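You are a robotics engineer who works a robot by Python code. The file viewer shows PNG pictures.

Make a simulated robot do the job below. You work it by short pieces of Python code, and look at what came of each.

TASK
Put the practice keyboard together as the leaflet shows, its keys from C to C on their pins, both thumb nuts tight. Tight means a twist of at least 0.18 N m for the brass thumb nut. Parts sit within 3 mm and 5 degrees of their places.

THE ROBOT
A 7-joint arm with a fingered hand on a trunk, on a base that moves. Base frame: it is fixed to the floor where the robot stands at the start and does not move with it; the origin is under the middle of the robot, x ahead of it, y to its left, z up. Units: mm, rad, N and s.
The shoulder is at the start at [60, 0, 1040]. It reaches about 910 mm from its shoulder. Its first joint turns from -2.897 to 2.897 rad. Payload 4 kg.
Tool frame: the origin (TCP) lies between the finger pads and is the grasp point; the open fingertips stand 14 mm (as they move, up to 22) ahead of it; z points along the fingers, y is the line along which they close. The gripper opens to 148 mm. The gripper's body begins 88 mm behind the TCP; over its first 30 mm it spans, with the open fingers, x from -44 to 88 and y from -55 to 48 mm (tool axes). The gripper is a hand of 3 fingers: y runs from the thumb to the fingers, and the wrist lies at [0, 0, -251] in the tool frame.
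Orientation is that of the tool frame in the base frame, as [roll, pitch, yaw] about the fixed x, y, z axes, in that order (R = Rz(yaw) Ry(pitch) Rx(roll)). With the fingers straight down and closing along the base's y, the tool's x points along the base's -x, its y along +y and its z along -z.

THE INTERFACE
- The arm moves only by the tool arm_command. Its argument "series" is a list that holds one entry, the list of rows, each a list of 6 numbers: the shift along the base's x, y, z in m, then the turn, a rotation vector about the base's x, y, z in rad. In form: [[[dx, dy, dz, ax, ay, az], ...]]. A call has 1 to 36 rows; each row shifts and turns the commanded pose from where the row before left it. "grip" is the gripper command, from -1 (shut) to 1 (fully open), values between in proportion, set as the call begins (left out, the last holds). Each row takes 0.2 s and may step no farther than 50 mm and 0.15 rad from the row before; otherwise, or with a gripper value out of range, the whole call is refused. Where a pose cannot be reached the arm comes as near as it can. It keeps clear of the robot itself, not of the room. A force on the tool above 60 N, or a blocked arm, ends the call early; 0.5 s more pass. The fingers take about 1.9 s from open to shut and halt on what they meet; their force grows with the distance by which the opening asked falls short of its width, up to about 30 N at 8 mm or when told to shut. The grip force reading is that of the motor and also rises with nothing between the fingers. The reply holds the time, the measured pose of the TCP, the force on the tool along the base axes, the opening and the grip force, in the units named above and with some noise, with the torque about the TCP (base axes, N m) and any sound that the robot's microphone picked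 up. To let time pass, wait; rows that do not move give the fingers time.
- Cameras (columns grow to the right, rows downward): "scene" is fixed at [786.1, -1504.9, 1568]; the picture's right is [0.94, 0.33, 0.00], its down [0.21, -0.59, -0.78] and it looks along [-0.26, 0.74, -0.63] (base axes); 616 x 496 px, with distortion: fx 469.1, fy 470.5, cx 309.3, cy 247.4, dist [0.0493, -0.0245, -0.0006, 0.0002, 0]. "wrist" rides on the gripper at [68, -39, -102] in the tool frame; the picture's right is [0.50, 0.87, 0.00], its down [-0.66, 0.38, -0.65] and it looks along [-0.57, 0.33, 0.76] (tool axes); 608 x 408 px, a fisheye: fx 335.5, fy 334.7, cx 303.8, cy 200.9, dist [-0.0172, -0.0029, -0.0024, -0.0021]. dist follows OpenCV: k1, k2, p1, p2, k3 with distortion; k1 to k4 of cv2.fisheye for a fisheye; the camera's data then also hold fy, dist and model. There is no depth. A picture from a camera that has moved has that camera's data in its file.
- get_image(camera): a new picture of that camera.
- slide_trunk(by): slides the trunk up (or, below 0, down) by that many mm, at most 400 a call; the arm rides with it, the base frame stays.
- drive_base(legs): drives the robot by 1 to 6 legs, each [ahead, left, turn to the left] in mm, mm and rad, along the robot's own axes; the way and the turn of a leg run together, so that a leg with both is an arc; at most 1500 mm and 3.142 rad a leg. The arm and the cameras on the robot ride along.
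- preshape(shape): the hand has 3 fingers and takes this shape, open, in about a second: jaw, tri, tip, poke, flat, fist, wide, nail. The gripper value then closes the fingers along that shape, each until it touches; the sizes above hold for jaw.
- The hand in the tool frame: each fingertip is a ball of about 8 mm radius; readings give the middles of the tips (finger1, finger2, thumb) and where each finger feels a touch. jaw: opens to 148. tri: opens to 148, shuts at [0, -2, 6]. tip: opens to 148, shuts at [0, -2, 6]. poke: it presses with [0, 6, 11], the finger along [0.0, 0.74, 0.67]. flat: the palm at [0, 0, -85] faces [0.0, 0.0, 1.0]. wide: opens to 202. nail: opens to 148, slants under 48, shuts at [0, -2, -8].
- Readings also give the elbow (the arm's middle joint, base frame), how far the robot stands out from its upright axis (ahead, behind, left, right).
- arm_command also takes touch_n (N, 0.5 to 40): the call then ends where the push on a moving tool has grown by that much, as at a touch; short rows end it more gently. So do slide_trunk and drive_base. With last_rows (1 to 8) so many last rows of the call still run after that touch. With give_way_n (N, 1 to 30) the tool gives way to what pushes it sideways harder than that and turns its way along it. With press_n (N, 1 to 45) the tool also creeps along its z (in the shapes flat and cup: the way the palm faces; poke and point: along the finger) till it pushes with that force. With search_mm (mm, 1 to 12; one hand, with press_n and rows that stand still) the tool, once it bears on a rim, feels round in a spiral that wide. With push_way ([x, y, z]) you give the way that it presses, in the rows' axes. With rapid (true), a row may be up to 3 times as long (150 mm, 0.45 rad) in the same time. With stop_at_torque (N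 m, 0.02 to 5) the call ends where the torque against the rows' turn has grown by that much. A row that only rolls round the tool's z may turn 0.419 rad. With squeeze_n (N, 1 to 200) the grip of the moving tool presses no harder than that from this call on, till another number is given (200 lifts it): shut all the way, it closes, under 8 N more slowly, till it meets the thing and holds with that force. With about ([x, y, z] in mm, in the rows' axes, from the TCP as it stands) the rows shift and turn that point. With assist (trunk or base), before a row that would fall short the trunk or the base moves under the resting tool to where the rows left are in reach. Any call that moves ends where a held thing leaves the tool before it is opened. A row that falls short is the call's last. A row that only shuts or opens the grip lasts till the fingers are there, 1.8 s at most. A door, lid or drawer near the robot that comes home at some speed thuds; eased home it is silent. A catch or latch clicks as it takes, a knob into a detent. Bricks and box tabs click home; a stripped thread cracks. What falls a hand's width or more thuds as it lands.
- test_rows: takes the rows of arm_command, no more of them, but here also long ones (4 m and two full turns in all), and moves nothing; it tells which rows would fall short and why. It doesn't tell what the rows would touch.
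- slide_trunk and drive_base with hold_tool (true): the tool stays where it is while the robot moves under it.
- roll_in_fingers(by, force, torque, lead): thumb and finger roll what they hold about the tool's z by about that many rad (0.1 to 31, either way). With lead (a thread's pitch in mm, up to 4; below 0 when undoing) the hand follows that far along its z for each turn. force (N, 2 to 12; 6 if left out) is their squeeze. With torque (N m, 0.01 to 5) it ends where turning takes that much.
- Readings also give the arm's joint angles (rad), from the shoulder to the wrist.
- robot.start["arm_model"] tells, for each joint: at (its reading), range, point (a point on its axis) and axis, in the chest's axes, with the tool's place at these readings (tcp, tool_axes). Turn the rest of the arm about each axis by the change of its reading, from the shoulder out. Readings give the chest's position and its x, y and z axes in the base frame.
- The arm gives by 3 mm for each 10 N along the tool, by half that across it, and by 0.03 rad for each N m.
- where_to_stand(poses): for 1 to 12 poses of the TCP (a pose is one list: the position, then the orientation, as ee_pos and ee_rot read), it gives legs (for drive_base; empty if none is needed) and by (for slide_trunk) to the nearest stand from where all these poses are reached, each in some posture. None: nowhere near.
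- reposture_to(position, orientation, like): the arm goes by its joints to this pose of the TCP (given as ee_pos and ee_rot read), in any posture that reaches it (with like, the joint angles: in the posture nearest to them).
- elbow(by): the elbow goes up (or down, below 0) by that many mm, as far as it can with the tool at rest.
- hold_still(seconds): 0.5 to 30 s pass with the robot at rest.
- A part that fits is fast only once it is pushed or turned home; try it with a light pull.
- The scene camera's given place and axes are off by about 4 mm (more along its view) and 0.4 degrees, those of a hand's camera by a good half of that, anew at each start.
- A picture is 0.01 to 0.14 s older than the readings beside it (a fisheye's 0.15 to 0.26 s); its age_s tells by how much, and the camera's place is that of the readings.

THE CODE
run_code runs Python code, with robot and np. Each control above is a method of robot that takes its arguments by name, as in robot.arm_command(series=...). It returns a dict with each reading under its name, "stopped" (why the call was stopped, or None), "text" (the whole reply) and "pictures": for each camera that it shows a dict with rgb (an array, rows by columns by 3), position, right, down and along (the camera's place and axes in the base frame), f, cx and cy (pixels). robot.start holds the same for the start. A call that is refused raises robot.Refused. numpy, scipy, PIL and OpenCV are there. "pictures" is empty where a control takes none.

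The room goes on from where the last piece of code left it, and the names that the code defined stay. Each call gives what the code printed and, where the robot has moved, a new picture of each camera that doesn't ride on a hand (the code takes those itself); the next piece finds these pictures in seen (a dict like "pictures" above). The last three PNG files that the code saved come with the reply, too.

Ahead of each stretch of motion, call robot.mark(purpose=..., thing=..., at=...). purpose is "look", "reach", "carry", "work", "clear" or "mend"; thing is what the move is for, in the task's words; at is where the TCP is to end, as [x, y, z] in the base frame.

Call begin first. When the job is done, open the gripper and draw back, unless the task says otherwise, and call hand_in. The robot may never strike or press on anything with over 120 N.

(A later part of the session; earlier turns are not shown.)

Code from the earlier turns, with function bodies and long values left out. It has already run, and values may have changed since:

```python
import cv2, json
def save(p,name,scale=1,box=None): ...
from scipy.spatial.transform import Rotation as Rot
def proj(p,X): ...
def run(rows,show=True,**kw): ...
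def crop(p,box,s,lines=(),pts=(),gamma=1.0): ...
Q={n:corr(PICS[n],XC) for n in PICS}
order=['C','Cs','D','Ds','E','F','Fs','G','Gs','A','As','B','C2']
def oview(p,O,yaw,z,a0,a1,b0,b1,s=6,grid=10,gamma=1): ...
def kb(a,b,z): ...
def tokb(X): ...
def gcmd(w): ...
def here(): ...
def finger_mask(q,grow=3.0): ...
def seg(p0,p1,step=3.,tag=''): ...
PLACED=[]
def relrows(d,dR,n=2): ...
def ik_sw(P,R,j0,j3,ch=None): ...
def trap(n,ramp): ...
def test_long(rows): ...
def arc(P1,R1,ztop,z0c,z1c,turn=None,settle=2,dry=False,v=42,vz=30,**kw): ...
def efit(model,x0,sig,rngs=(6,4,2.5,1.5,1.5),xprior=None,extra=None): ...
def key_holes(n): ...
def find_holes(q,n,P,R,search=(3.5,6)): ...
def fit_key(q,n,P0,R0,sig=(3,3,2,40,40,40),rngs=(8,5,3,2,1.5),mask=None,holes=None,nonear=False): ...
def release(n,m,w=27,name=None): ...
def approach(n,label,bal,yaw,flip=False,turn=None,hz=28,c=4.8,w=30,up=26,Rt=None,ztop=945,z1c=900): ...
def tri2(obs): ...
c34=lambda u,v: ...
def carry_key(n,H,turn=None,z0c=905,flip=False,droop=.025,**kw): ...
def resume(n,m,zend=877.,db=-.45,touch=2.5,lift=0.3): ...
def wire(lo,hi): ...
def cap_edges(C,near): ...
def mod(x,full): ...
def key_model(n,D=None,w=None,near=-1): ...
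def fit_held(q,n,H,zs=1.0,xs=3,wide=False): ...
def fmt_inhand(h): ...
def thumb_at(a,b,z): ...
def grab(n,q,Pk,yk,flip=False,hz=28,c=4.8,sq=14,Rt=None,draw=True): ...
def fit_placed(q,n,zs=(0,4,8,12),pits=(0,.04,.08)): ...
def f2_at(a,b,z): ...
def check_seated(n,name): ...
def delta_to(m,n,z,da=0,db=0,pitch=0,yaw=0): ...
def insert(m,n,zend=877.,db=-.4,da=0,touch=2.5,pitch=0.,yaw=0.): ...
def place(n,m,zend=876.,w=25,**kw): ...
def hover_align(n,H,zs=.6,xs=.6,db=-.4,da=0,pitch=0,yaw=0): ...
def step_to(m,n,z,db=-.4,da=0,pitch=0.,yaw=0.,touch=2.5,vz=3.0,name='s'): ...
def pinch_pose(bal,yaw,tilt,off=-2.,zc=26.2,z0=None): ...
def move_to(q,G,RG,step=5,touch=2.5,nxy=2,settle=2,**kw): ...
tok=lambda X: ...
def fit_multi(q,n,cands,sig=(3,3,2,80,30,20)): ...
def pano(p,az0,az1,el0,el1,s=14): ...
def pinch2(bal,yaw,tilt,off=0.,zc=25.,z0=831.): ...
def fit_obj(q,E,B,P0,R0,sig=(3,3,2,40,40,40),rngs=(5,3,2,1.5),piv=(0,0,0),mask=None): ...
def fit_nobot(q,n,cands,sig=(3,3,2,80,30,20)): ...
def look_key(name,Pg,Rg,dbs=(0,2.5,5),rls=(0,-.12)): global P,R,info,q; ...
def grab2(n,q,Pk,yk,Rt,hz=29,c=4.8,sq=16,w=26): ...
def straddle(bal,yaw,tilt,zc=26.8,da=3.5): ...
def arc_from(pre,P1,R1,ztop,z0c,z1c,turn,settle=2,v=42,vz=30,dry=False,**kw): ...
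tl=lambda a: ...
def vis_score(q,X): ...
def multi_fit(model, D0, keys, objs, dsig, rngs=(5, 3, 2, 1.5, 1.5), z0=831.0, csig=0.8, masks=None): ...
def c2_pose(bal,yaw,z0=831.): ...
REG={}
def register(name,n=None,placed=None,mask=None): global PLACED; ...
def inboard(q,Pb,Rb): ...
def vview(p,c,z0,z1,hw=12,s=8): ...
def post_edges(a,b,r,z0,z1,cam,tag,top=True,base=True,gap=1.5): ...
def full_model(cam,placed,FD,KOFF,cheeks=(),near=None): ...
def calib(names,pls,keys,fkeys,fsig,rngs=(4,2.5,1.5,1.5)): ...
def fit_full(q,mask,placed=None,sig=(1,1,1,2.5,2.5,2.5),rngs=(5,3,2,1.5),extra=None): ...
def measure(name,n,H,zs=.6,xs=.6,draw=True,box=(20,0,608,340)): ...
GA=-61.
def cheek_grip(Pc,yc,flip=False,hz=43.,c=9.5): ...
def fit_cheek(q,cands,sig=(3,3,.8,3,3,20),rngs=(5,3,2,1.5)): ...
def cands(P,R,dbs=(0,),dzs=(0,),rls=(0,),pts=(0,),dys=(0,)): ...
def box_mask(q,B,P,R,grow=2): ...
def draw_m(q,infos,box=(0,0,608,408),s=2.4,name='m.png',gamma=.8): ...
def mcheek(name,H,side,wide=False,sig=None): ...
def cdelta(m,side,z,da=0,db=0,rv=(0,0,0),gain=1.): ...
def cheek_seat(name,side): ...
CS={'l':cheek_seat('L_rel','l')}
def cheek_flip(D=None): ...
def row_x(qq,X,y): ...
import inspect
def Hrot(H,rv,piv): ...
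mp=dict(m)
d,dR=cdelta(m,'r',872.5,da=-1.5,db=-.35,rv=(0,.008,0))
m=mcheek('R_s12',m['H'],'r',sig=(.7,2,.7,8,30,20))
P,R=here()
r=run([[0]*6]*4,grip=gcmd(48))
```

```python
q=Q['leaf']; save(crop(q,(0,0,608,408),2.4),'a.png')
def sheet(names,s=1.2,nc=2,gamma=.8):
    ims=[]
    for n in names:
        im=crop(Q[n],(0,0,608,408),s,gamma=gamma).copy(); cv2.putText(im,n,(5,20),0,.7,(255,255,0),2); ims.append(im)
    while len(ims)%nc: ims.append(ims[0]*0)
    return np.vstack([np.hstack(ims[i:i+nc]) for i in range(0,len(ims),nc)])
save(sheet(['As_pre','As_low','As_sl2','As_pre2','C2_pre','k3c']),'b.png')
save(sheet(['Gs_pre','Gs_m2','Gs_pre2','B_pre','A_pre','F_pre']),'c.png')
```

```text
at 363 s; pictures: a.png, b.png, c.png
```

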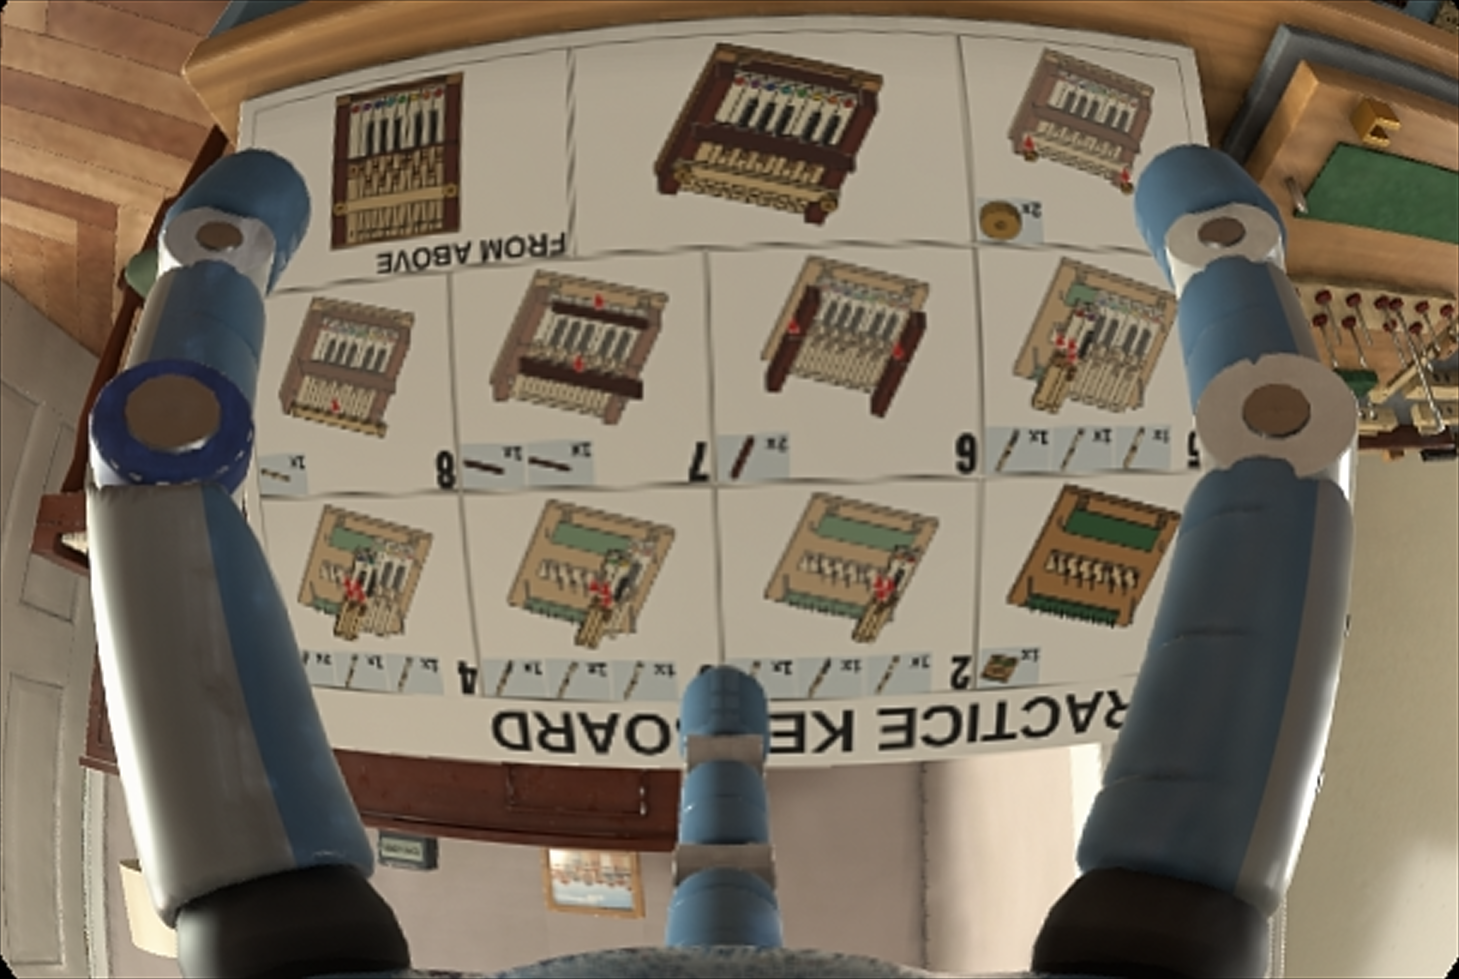

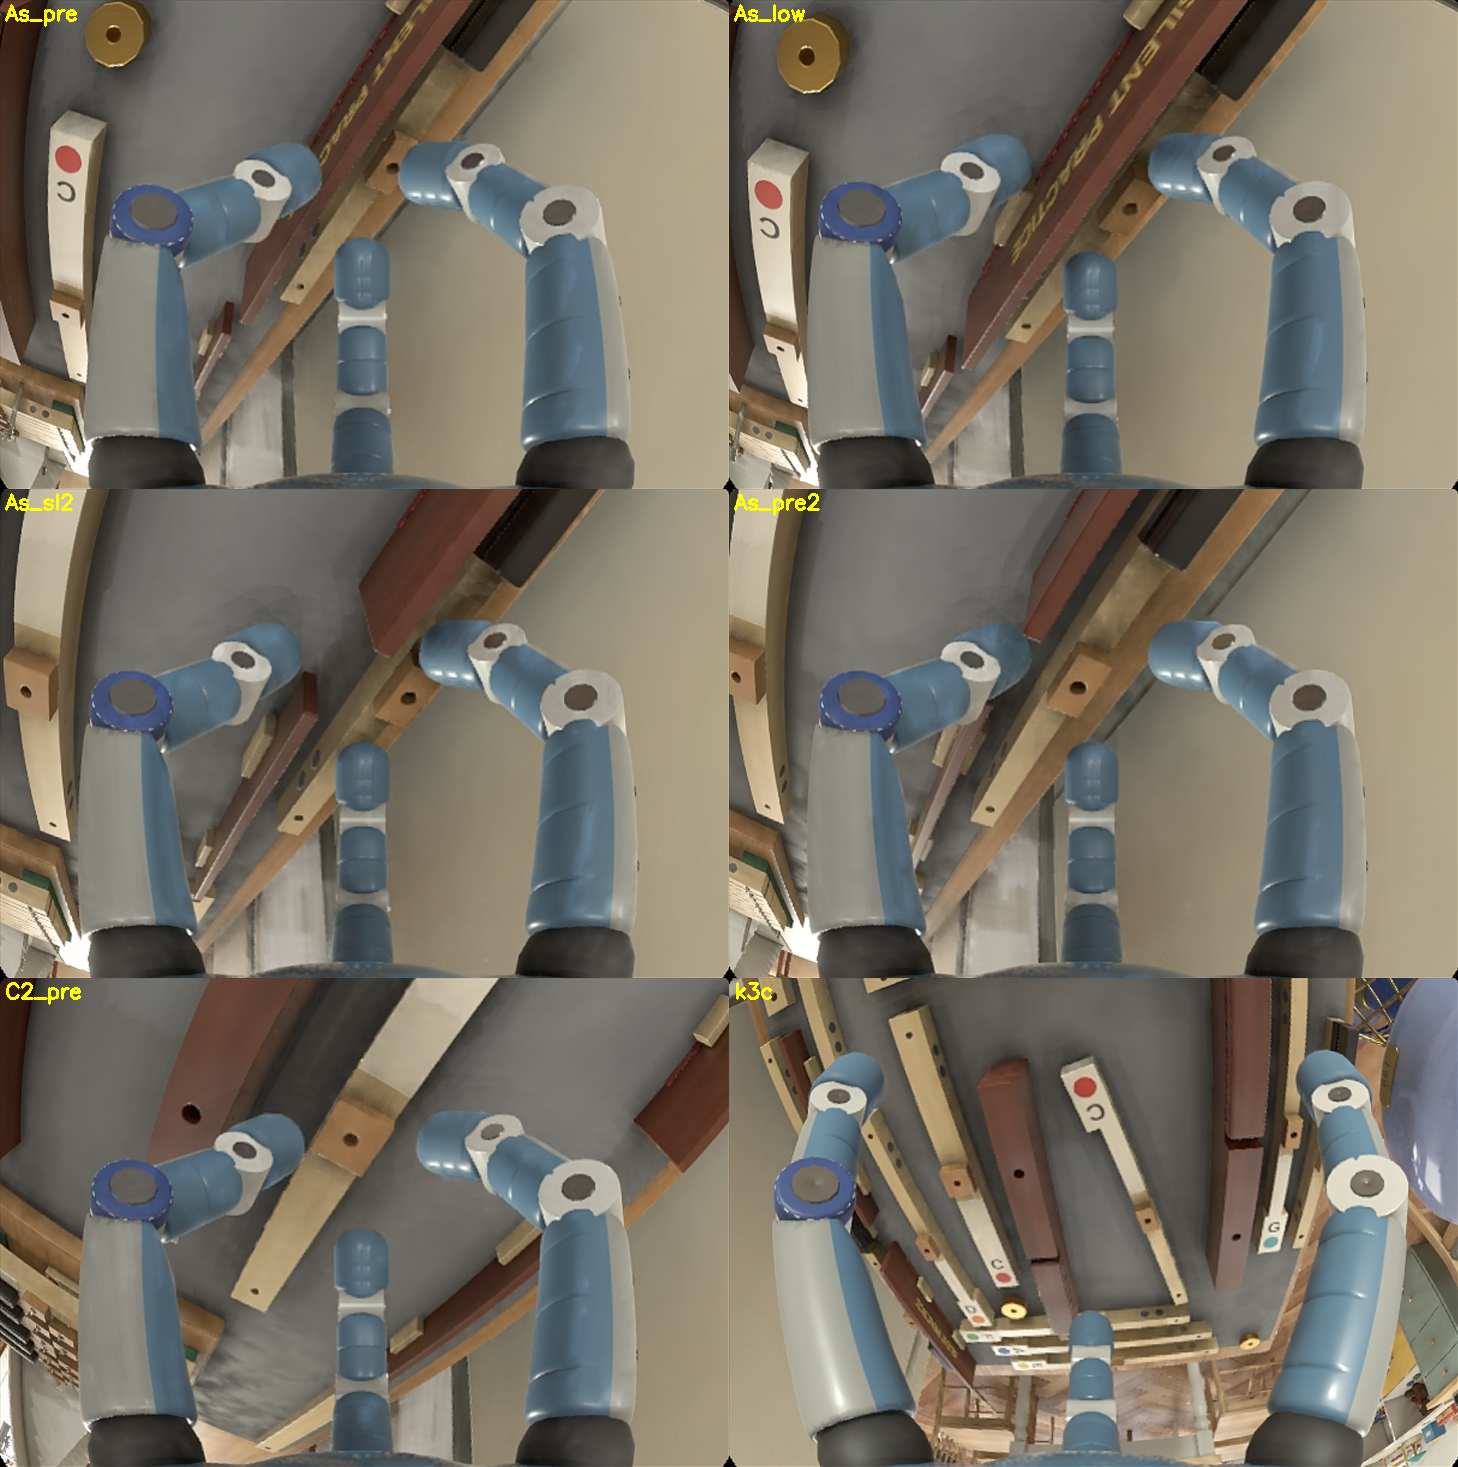

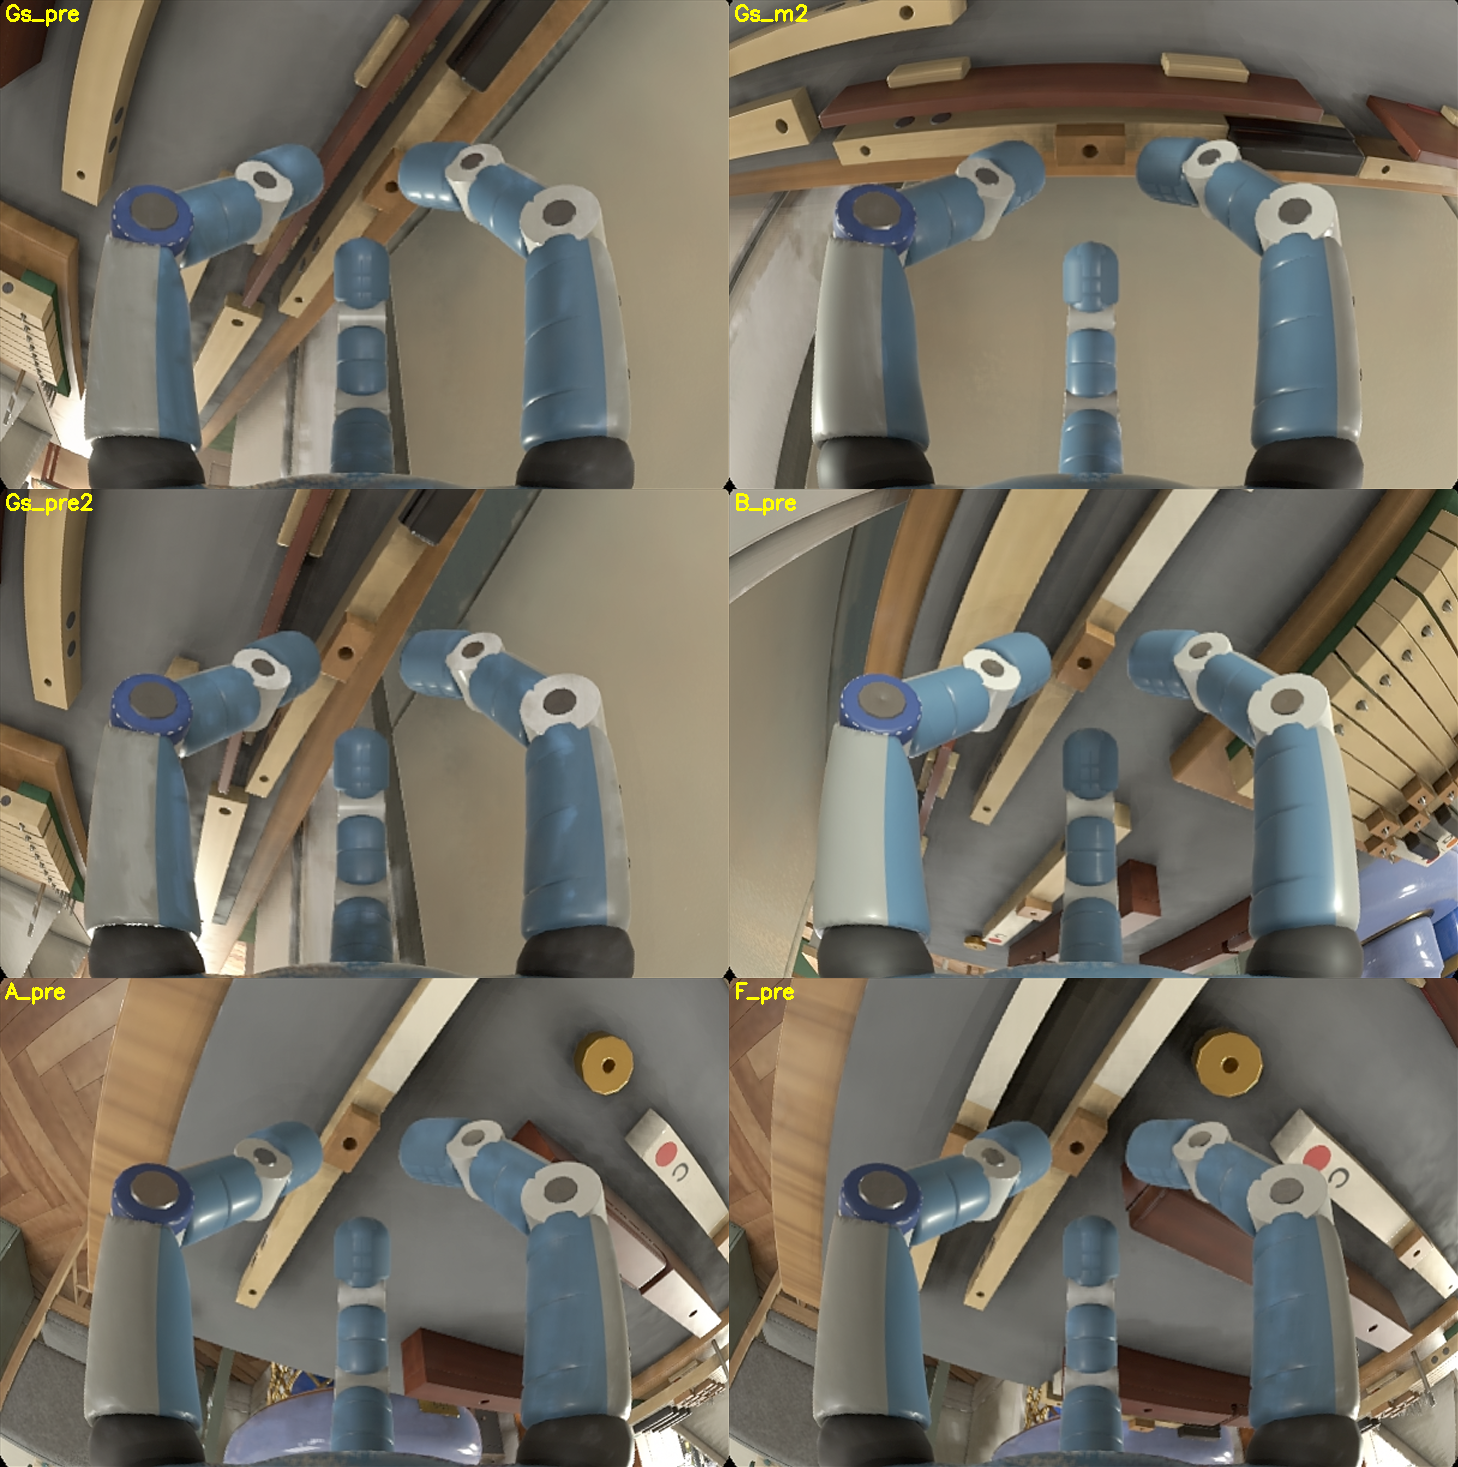

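```python
q=Q['leaf']
a=crop(q,(100,90,300,210),7)[::-1,::-1]; b=crop(q,(125,10,490,110),4)[::-1,::-1]
save(np.ascontiguousarray(a),'a.png'); save(np.ascontiguousarray(b),'b.png')
for n in ['As_pre','As_low','As_sl2','Gs_pre','Gs_m2','B_pre','C2_pre','L_hov','R_pre','L_pre']:
    q=Q[n]; print(n,q['P'],q['R'].as_euler('xyz'),q['position'])
```

```text
As_pre [ 796.68 -209.86  889.67] [ 3.02 -0.    1.47] [ 753.79 -138.25  987.32]
As_low [ 798.63 -209.57  863.75] [ 3.02 -0.    1.47] [ 755.79 -137.96  961.42]
As_sl2 [ 784.88 -333.4   861.02] [ 3.02 -0.    1.47] [ 741.88 -261.95  958.74]
Gs_pre [ 771.48 -427.62  887.52] [ 3.1  -0.    1.48] [ 735.95 -357.14  988.87]
Gs_m2 [ 792.28 -431.97  877.62] [3.08 0.1  2.5 ] [ 703.94 -421.6   970.32]
B_pre [ 704.61 -596.57  883.12] [-3.14  0.   -1.72] [ 732.05 -668.84  985.72]
C2_pre [ 673.36 -369.95  883.24] [-3.02  0.01  1.47] [ 655.41 -299.67  989.27]
L_hov [ 507.75 -532.81  970.01] [-3.11 -0.01  3.02] [ 437.4  -559.31 1074.19]
R_pre [ 470.07 -336.89  897.65] [-3.14 -0.    1.45] [ 440.79 -266.07 1000.76]
L_pre [ 627.09 -313.81  900.16] [ 3.14 -0.    1.42] [ 599.39 -242.08 1003.07]
at 363 s; pictures: a.png, b.png
```

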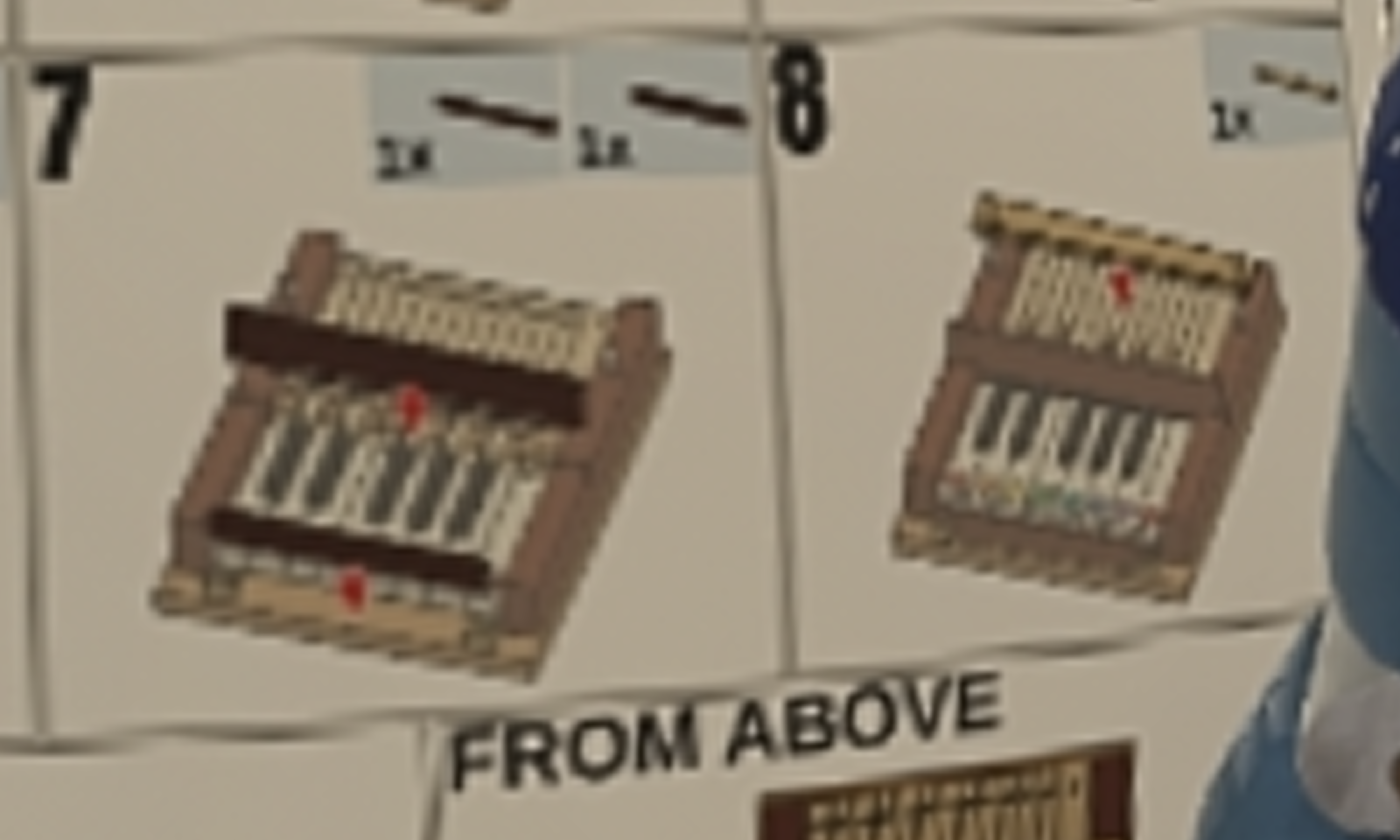

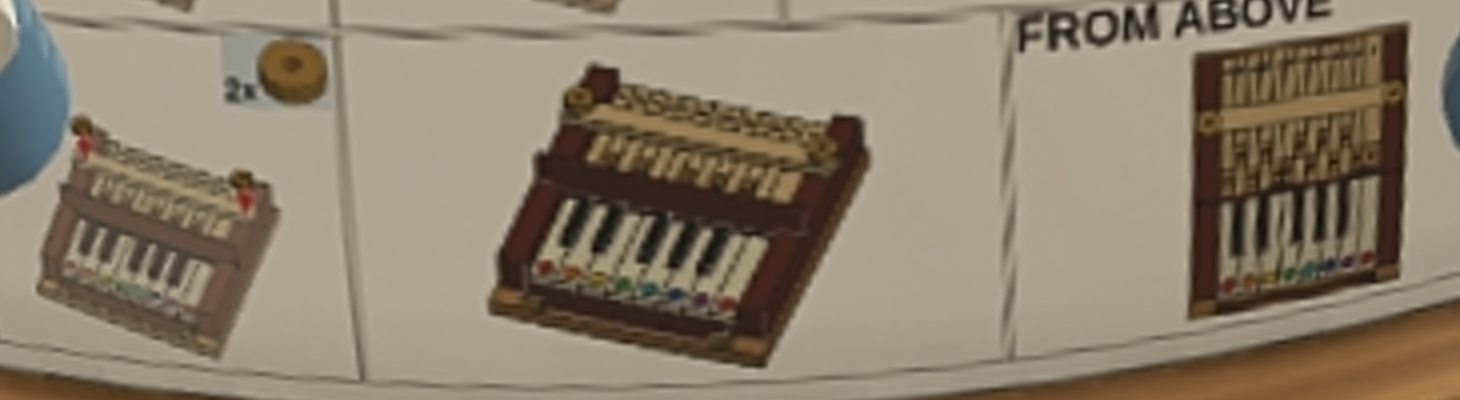

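```python
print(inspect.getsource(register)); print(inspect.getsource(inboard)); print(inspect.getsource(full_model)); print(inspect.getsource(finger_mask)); print(type(REG['k1']), REG['k1'].keys() if isinstance(REG['k1'],dict) else len(REG['k1']))
out=[]
for n,q in Q.items():
    for lab,b in (('L',5),('R',-179)):
        X=kb(-140,b,860); v=X-q['position']; dist=np.linalg.norm(v)
        if np.dot(v,q['along'])<=0: continue
        uv=proj(q,X[None])[0]
        if 10<uv[0]<598 and 10<uv[1]<398 and dist<330:
            mk=finger_mask(q,0.5) if 'tips' in q else None
            if mk is None or not mk[int(uv[1]),int(uv[0])]: out.append((lab,int(dist),n,uv.round(),tokb(q['position']).round()))
for o in sorted(out,key=lambda t:t[:2]): print(o)
```

```text
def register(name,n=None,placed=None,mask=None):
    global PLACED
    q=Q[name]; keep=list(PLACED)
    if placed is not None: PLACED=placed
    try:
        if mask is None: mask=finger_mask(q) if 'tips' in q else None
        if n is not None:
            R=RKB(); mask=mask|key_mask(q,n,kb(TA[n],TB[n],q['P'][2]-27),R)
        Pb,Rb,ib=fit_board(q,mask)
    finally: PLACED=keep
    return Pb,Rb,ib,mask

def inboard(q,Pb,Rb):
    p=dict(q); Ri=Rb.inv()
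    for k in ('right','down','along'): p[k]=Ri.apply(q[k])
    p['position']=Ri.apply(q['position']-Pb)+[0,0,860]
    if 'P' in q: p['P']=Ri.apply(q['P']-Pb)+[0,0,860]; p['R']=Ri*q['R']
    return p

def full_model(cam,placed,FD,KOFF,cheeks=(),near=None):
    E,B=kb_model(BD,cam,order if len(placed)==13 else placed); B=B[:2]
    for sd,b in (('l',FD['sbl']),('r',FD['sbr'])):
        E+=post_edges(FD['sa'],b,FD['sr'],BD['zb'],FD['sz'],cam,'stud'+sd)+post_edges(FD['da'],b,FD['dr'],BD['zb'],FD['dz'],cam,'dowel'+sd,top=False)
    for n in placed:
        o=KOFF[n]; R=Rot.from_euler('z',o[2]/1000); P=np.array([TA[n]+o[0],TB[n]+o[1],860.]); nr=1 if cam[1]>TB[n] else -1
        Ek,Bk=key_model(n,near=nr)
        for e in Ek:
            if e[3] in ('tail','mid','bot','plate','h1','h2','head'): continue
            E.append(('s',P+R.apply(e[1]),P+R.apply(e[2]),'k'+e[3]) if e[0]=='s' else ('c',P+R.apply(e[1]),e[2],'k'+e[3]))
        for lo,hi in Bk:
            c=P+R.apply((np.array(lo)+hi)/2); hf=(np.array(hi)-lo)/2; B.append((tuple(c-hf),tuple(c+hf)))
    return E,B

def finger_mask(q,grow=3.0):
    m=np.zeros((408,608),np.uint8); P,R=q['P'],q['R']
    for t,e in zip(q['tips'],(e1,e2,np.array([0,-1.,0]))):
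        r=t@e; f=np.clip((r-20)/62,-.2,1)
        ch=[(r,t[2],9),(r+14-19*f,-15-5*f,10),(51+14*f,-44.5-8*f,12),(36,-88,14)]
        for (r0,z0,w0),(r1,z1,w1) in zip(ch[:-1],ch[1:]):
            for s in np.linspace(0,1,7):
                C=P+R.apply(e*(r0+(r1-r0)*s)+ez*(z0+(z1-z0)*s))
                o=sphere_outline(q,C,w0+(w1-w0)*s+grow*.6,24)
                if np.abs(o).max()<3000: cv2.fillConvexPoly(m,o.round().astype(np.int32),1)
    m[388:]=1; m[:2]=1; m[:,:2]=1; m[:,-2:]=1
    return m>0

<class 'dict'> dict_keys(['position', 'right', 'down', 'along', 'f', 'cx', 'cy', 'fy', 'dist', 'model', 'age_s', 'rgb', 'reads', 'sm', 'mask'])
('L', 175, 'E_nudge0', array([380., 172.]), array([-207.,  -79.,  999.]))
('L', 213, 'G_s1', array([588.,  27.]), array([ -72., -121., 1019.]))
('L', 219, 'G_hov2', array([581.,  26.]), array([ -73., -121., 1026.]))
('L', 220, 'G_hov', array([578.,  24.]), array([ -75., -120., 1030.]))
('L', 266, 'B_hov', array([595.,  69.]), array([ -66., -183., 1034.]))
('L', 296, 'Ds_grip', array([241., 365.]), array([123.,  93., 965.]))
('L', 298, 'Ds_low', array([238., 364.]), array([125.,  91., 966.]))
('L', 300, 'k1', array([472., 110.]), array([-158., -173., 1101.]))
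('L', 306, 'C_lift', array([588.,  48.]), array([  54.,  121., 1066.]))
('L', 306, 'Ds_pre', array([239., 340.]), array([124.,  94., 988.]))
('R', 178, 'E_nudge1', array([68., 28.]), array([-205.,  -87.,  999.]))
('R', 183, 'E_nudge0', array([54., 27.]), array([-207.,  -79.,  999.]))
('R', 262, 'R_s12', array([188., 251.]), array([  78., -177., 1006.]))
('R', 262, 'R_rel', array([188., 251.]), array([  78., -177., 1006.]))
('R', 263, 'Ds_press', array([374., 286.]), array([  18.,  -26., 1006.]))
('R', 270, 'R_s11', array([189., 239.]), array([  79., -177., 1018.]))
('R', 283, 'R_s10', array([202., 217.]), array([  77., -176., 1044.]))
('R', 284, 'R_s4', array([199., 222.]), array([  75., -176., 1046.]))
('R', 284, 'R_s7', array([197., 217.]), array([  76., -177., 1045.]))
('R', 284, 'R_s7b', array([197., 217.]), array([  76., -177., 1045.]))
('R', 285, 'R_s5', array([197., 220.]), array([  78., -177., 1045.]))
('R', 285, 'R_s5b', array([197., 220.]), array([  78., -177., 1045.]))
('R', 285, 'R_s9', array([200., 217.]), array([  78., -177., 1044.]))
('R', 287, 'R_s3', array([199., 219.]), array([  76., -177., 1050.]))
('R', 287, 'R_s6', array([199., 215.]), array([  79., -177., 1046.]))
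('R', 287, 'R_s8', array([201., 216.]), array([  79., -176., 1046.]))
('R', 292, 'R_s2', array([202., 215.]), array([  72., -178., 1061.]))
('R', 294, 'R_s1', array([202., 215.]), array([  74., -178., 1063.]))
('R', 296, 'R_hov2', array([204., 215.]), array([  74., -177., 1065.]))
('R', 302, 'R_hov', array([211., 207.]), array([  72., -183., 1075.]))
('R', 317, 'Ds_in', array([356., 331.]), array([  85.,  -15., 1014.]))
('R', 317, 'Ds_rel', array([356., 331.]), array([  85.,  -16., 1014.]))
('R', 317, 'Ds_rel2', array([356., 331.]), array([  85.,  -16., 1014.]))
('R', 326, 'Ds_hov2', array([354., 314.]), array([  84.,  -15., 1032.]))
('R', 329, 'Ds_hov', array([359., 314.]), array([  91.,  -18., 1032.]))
at 363 s; pictures: none, as the robot has not moved
```

```python
ims=[]
for n,b in [('E_nudge0',5),('E_nudge1',5),('G_s1',5),('k1',5),('E_nudge0',-179),('E_nudge1',-179),('leaf',-179),('k1',-179),('Ds_press',-179),('Ds_grip',5),('k2',5),('k2',-179)]:
    q=Q[n]; uv=proj(q,kb(-140,b,858)[None])[0]
    im=crop(q,(uv[0]-30,uv[1]-30,uv[0]+30,uv[1]+30),6,gamma=.75).copy(); cv2.putText(im,n+' %d'%b,(5,20),0,.6,(255,255,0),2); ims.append(im[:354,:354]); print(n,uv,tokb(q['position']))
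save(np.vstack([np.hstack(ims[i:i+4]) for i in range(0,12,4)]),'a.png')
save(sheet(['E_nudge0','E_nudge1','k1','leaf']),'b.png')
```

```text
E_nudge0 [379.56 169.91] [-206.61  -78.62  998.59]
E_nudge1 [394.43 173.41] [-204.87  -87.44  999.17]
G_s1 [586.47  26.36] [ -72.03 -120.52 1018.9 ]
k1 [471.2  109.02] [-157.53 -172.79 1101.11]
E_nudge0 [56.26 26.29] [-206.61  -78.62  998.59]
E_nudge1 [70.1  26.98] [-204.87  -87.44  999.17]
leaf [567.47  49.67] [-330.44 -448.18 1094.76]
k1 [281.17 -17.59] [-157.53 -172.79 1101.11]
Ds_press [373.33 283.94] [  17.73  -26.27 1005.87]
Ds_grip [240.72 363.42] [123.01  93.22 964.99]
k2 [475.05  -0.44] [ -59.52  -90.81 1093.21]
k2 [ 294.74 -177.44] [ -59.52  -90.81 1093.21]
at 363 s; pictures: a.png, b.png
```

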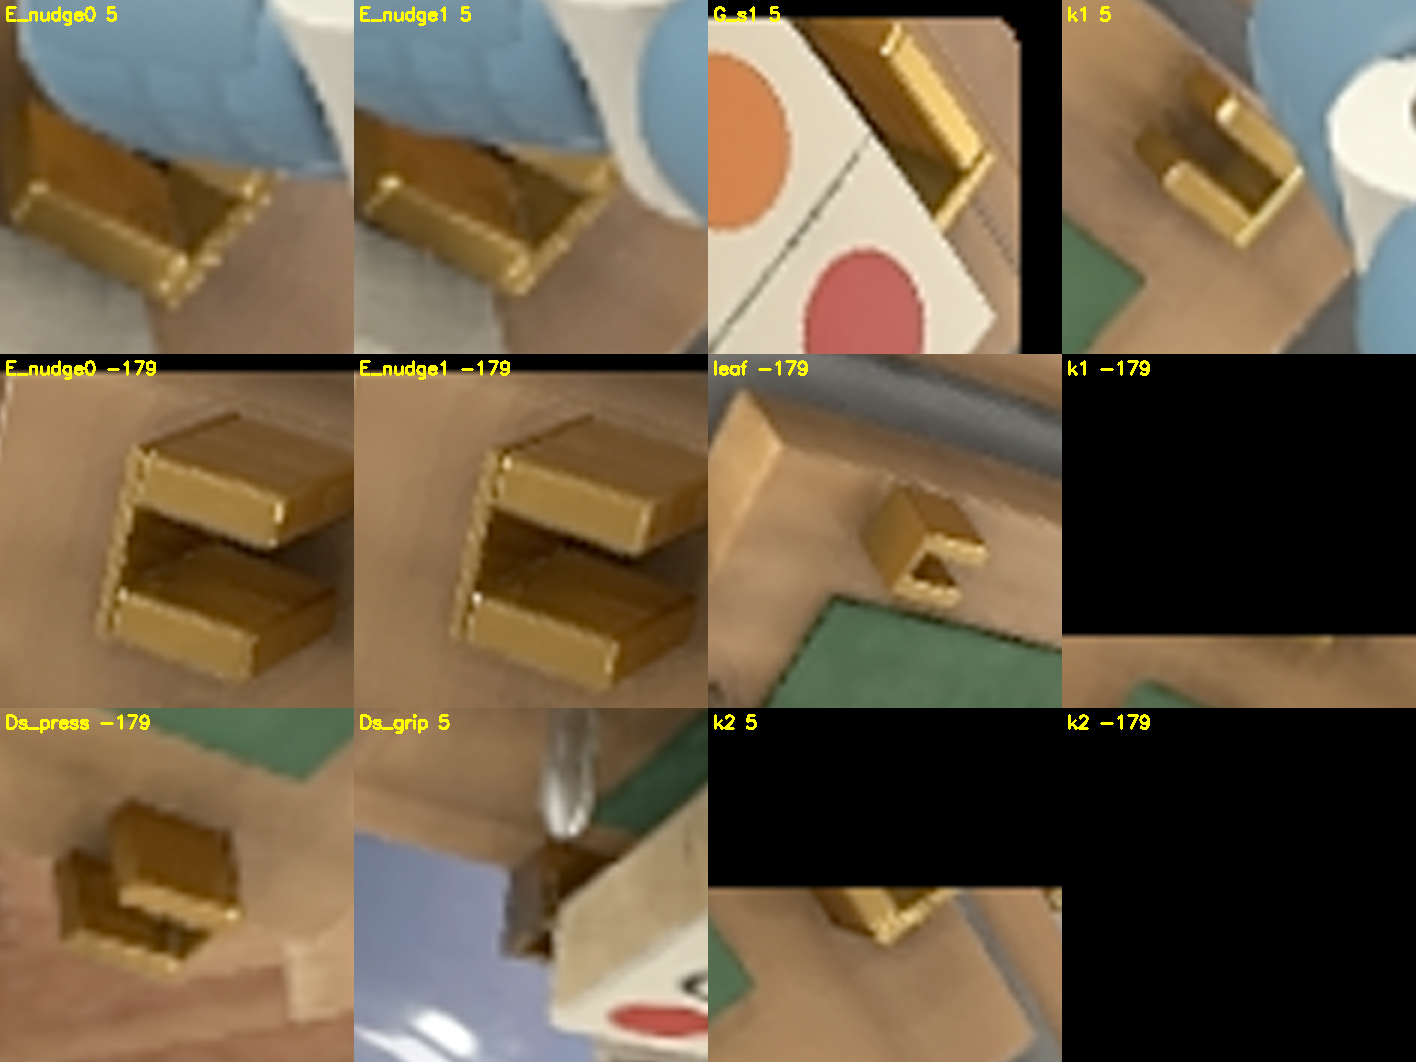

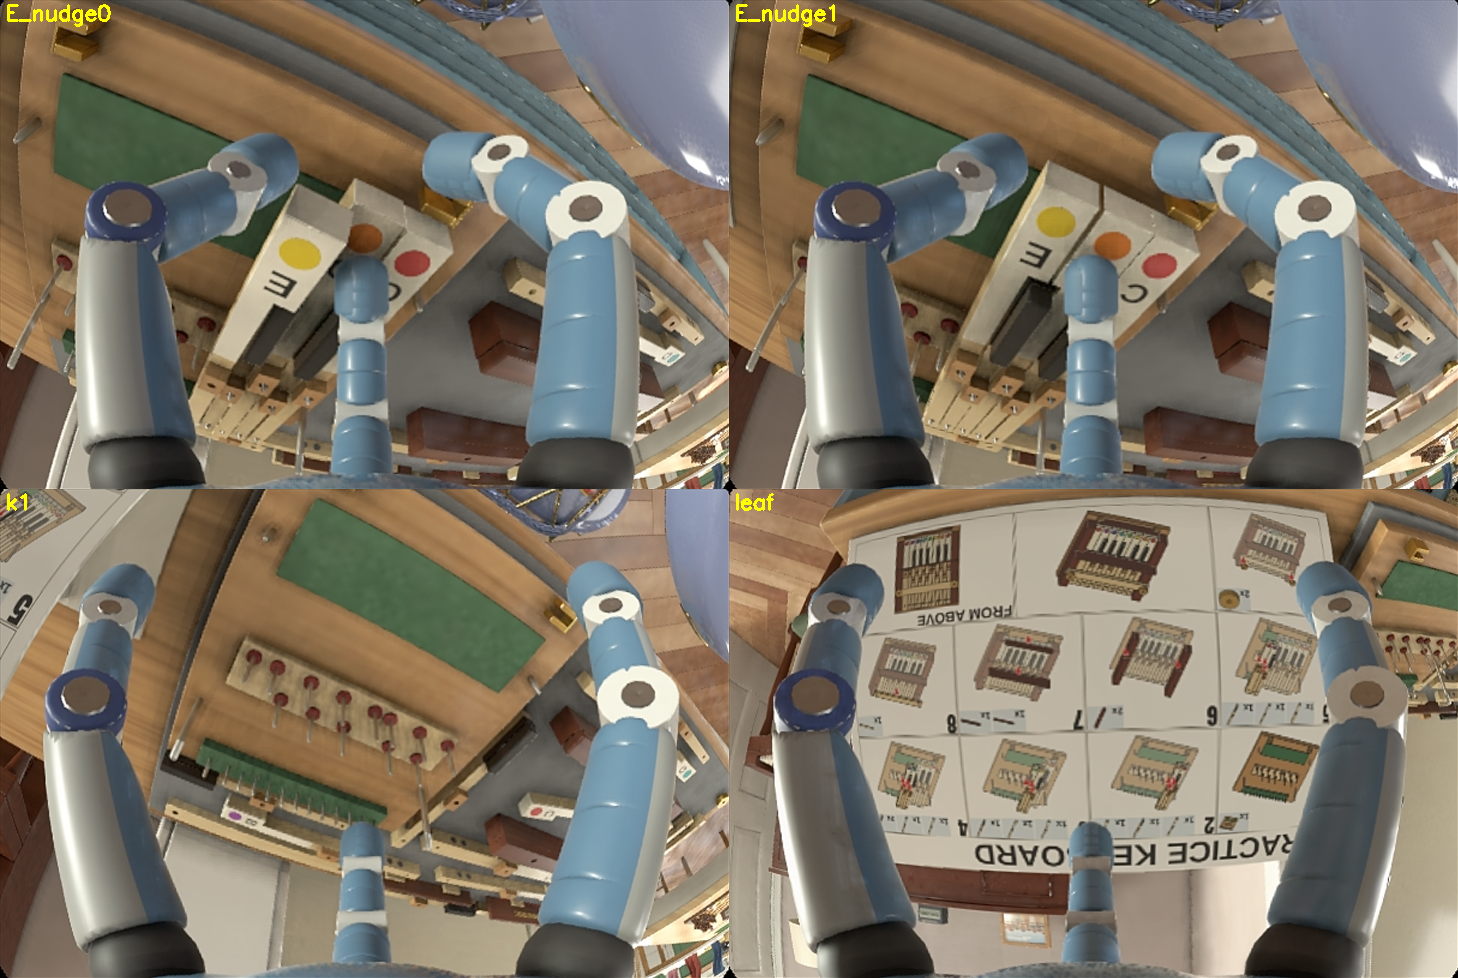

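```python
print(PLACED, order)
for n,pl,kn in [('G_s1',PLACED[:7],'G'),('Ds_press',PLACED[:4],None)]:
    try:
        Pb,Rb,ib,mk=register(n,kn,pl); REG[n]=inboard(Q[n],Pb,Rb); REG[n]['mask']=finger_mask(Q[n],1); print(n,ib['inl'],ib['n'])
    except Exception as e: print(n,e)
ims=[]
for n,b in [('E_nudge0',5),('E_nudge1',5),('G_s1',5),('k1',5),('E_nudge0',-179),('E_nudge1',-179),('Ds_press',-179),('G_hov2',5)]:
    im=oview(REG[n],(0,0),0,862,-155,-125,b-15,b+15,s=12,grid=5,gamma=.75).copy(); cv2.putText(im,n,(5,350),0,.6,(255,255,0),2); ims.append(im)
save(np.vstack([np.hstack(ims[i:i+4]) for i in range(0,8,4)]),'a.png')
```

```text
['C', 'Cs', 'D', 'Ds', 'E', 'F', 'Fs', 'G', 'Gs', 'A', 'As', 'B', 'C2'] ['C', 'Cs', 'D', 'Ds', 'E', 'F', 'Fs', 'G', 'Gs', 'A', 'As', 'B', 'C2']
G_s1 0.8422535211267606 355
Ds_press 0.7172774869109948 573
at 363 s; pictures: a.png
```

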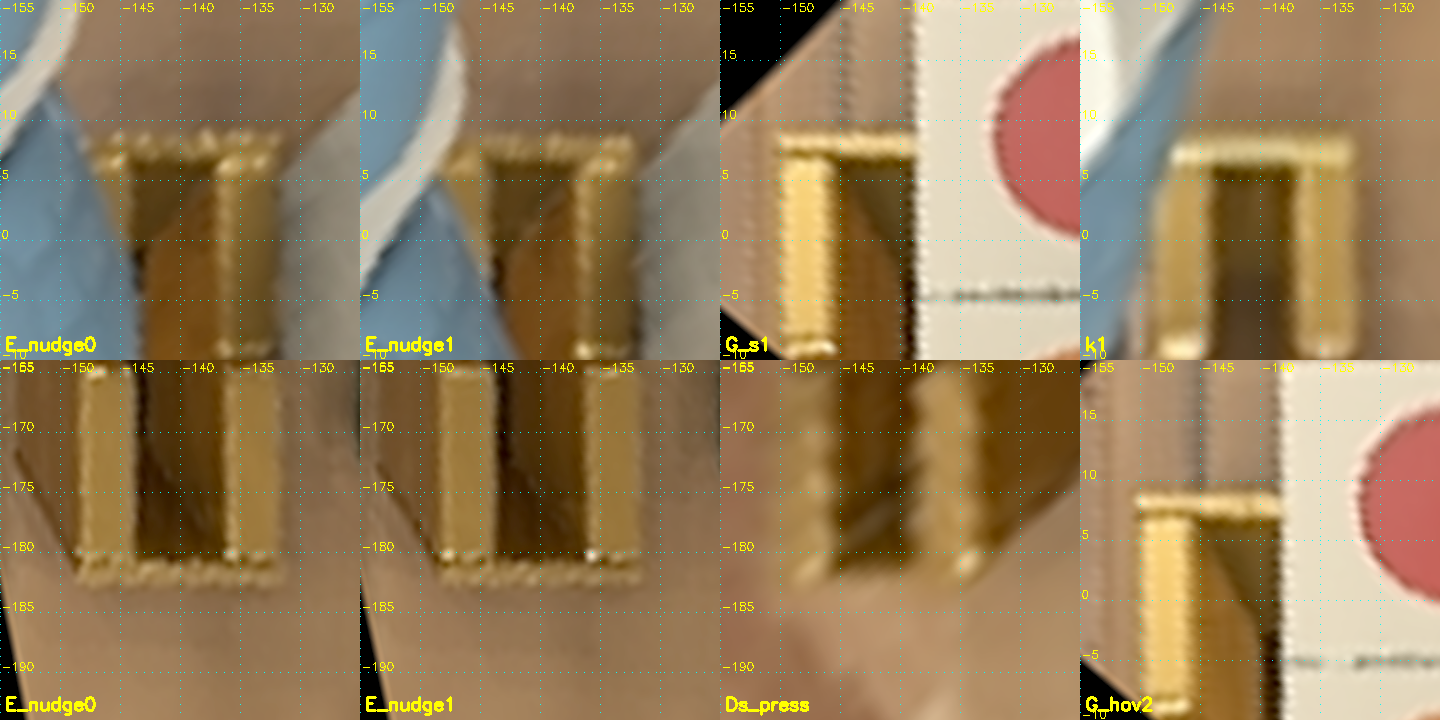

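```python
def plate_model(D):
    # x along the length, y across, z up from the mat
    l,t,h=D['L']/2,D['t']/2,D['h']; z0=D.get('z0',0); E=[]
    for s in (-1,1):
        E+=[seg((-l,s*t,h),(l,s*t,h),tag='top'),seg((-l,s*t,z0),(l,s*t,z0),tag='bot'),seg((s*l,-t,h),(s*l,t,h),tag='end'),seg((s*l,-t,z0),(s*l,t,z0),tag='endb')]
        for u in (-1,1): E.append(seg((s*l,u*t,z0),(s*l,u*t,h),tag='btnend'))
    return E,[((-l,-t,z0),(l,t,h))]
ims=[]
for n in ['Gs_m2rel','Gs_pre2','As_sl2','C2_pre']:
    ims.append(oview(Q[n],(765,-437),1.45,855.5,-110,110,-22,22,s=6,grid=10,gamma=.75))
save(np.vstack(ims),'a.png')
ims=[]
for n in ['As_pre','As_low','As_sl1','As_sl2','C2_pre','k3c']:
    ims.append(oview(Q[n],(792,-194),1.45,872,-140,140,-18,18,s=5,grid=10,gamma=.75))
save(np.vstack(ims),'b.png')
```

```text
at 363 s; pictures: a.png, b.png
```

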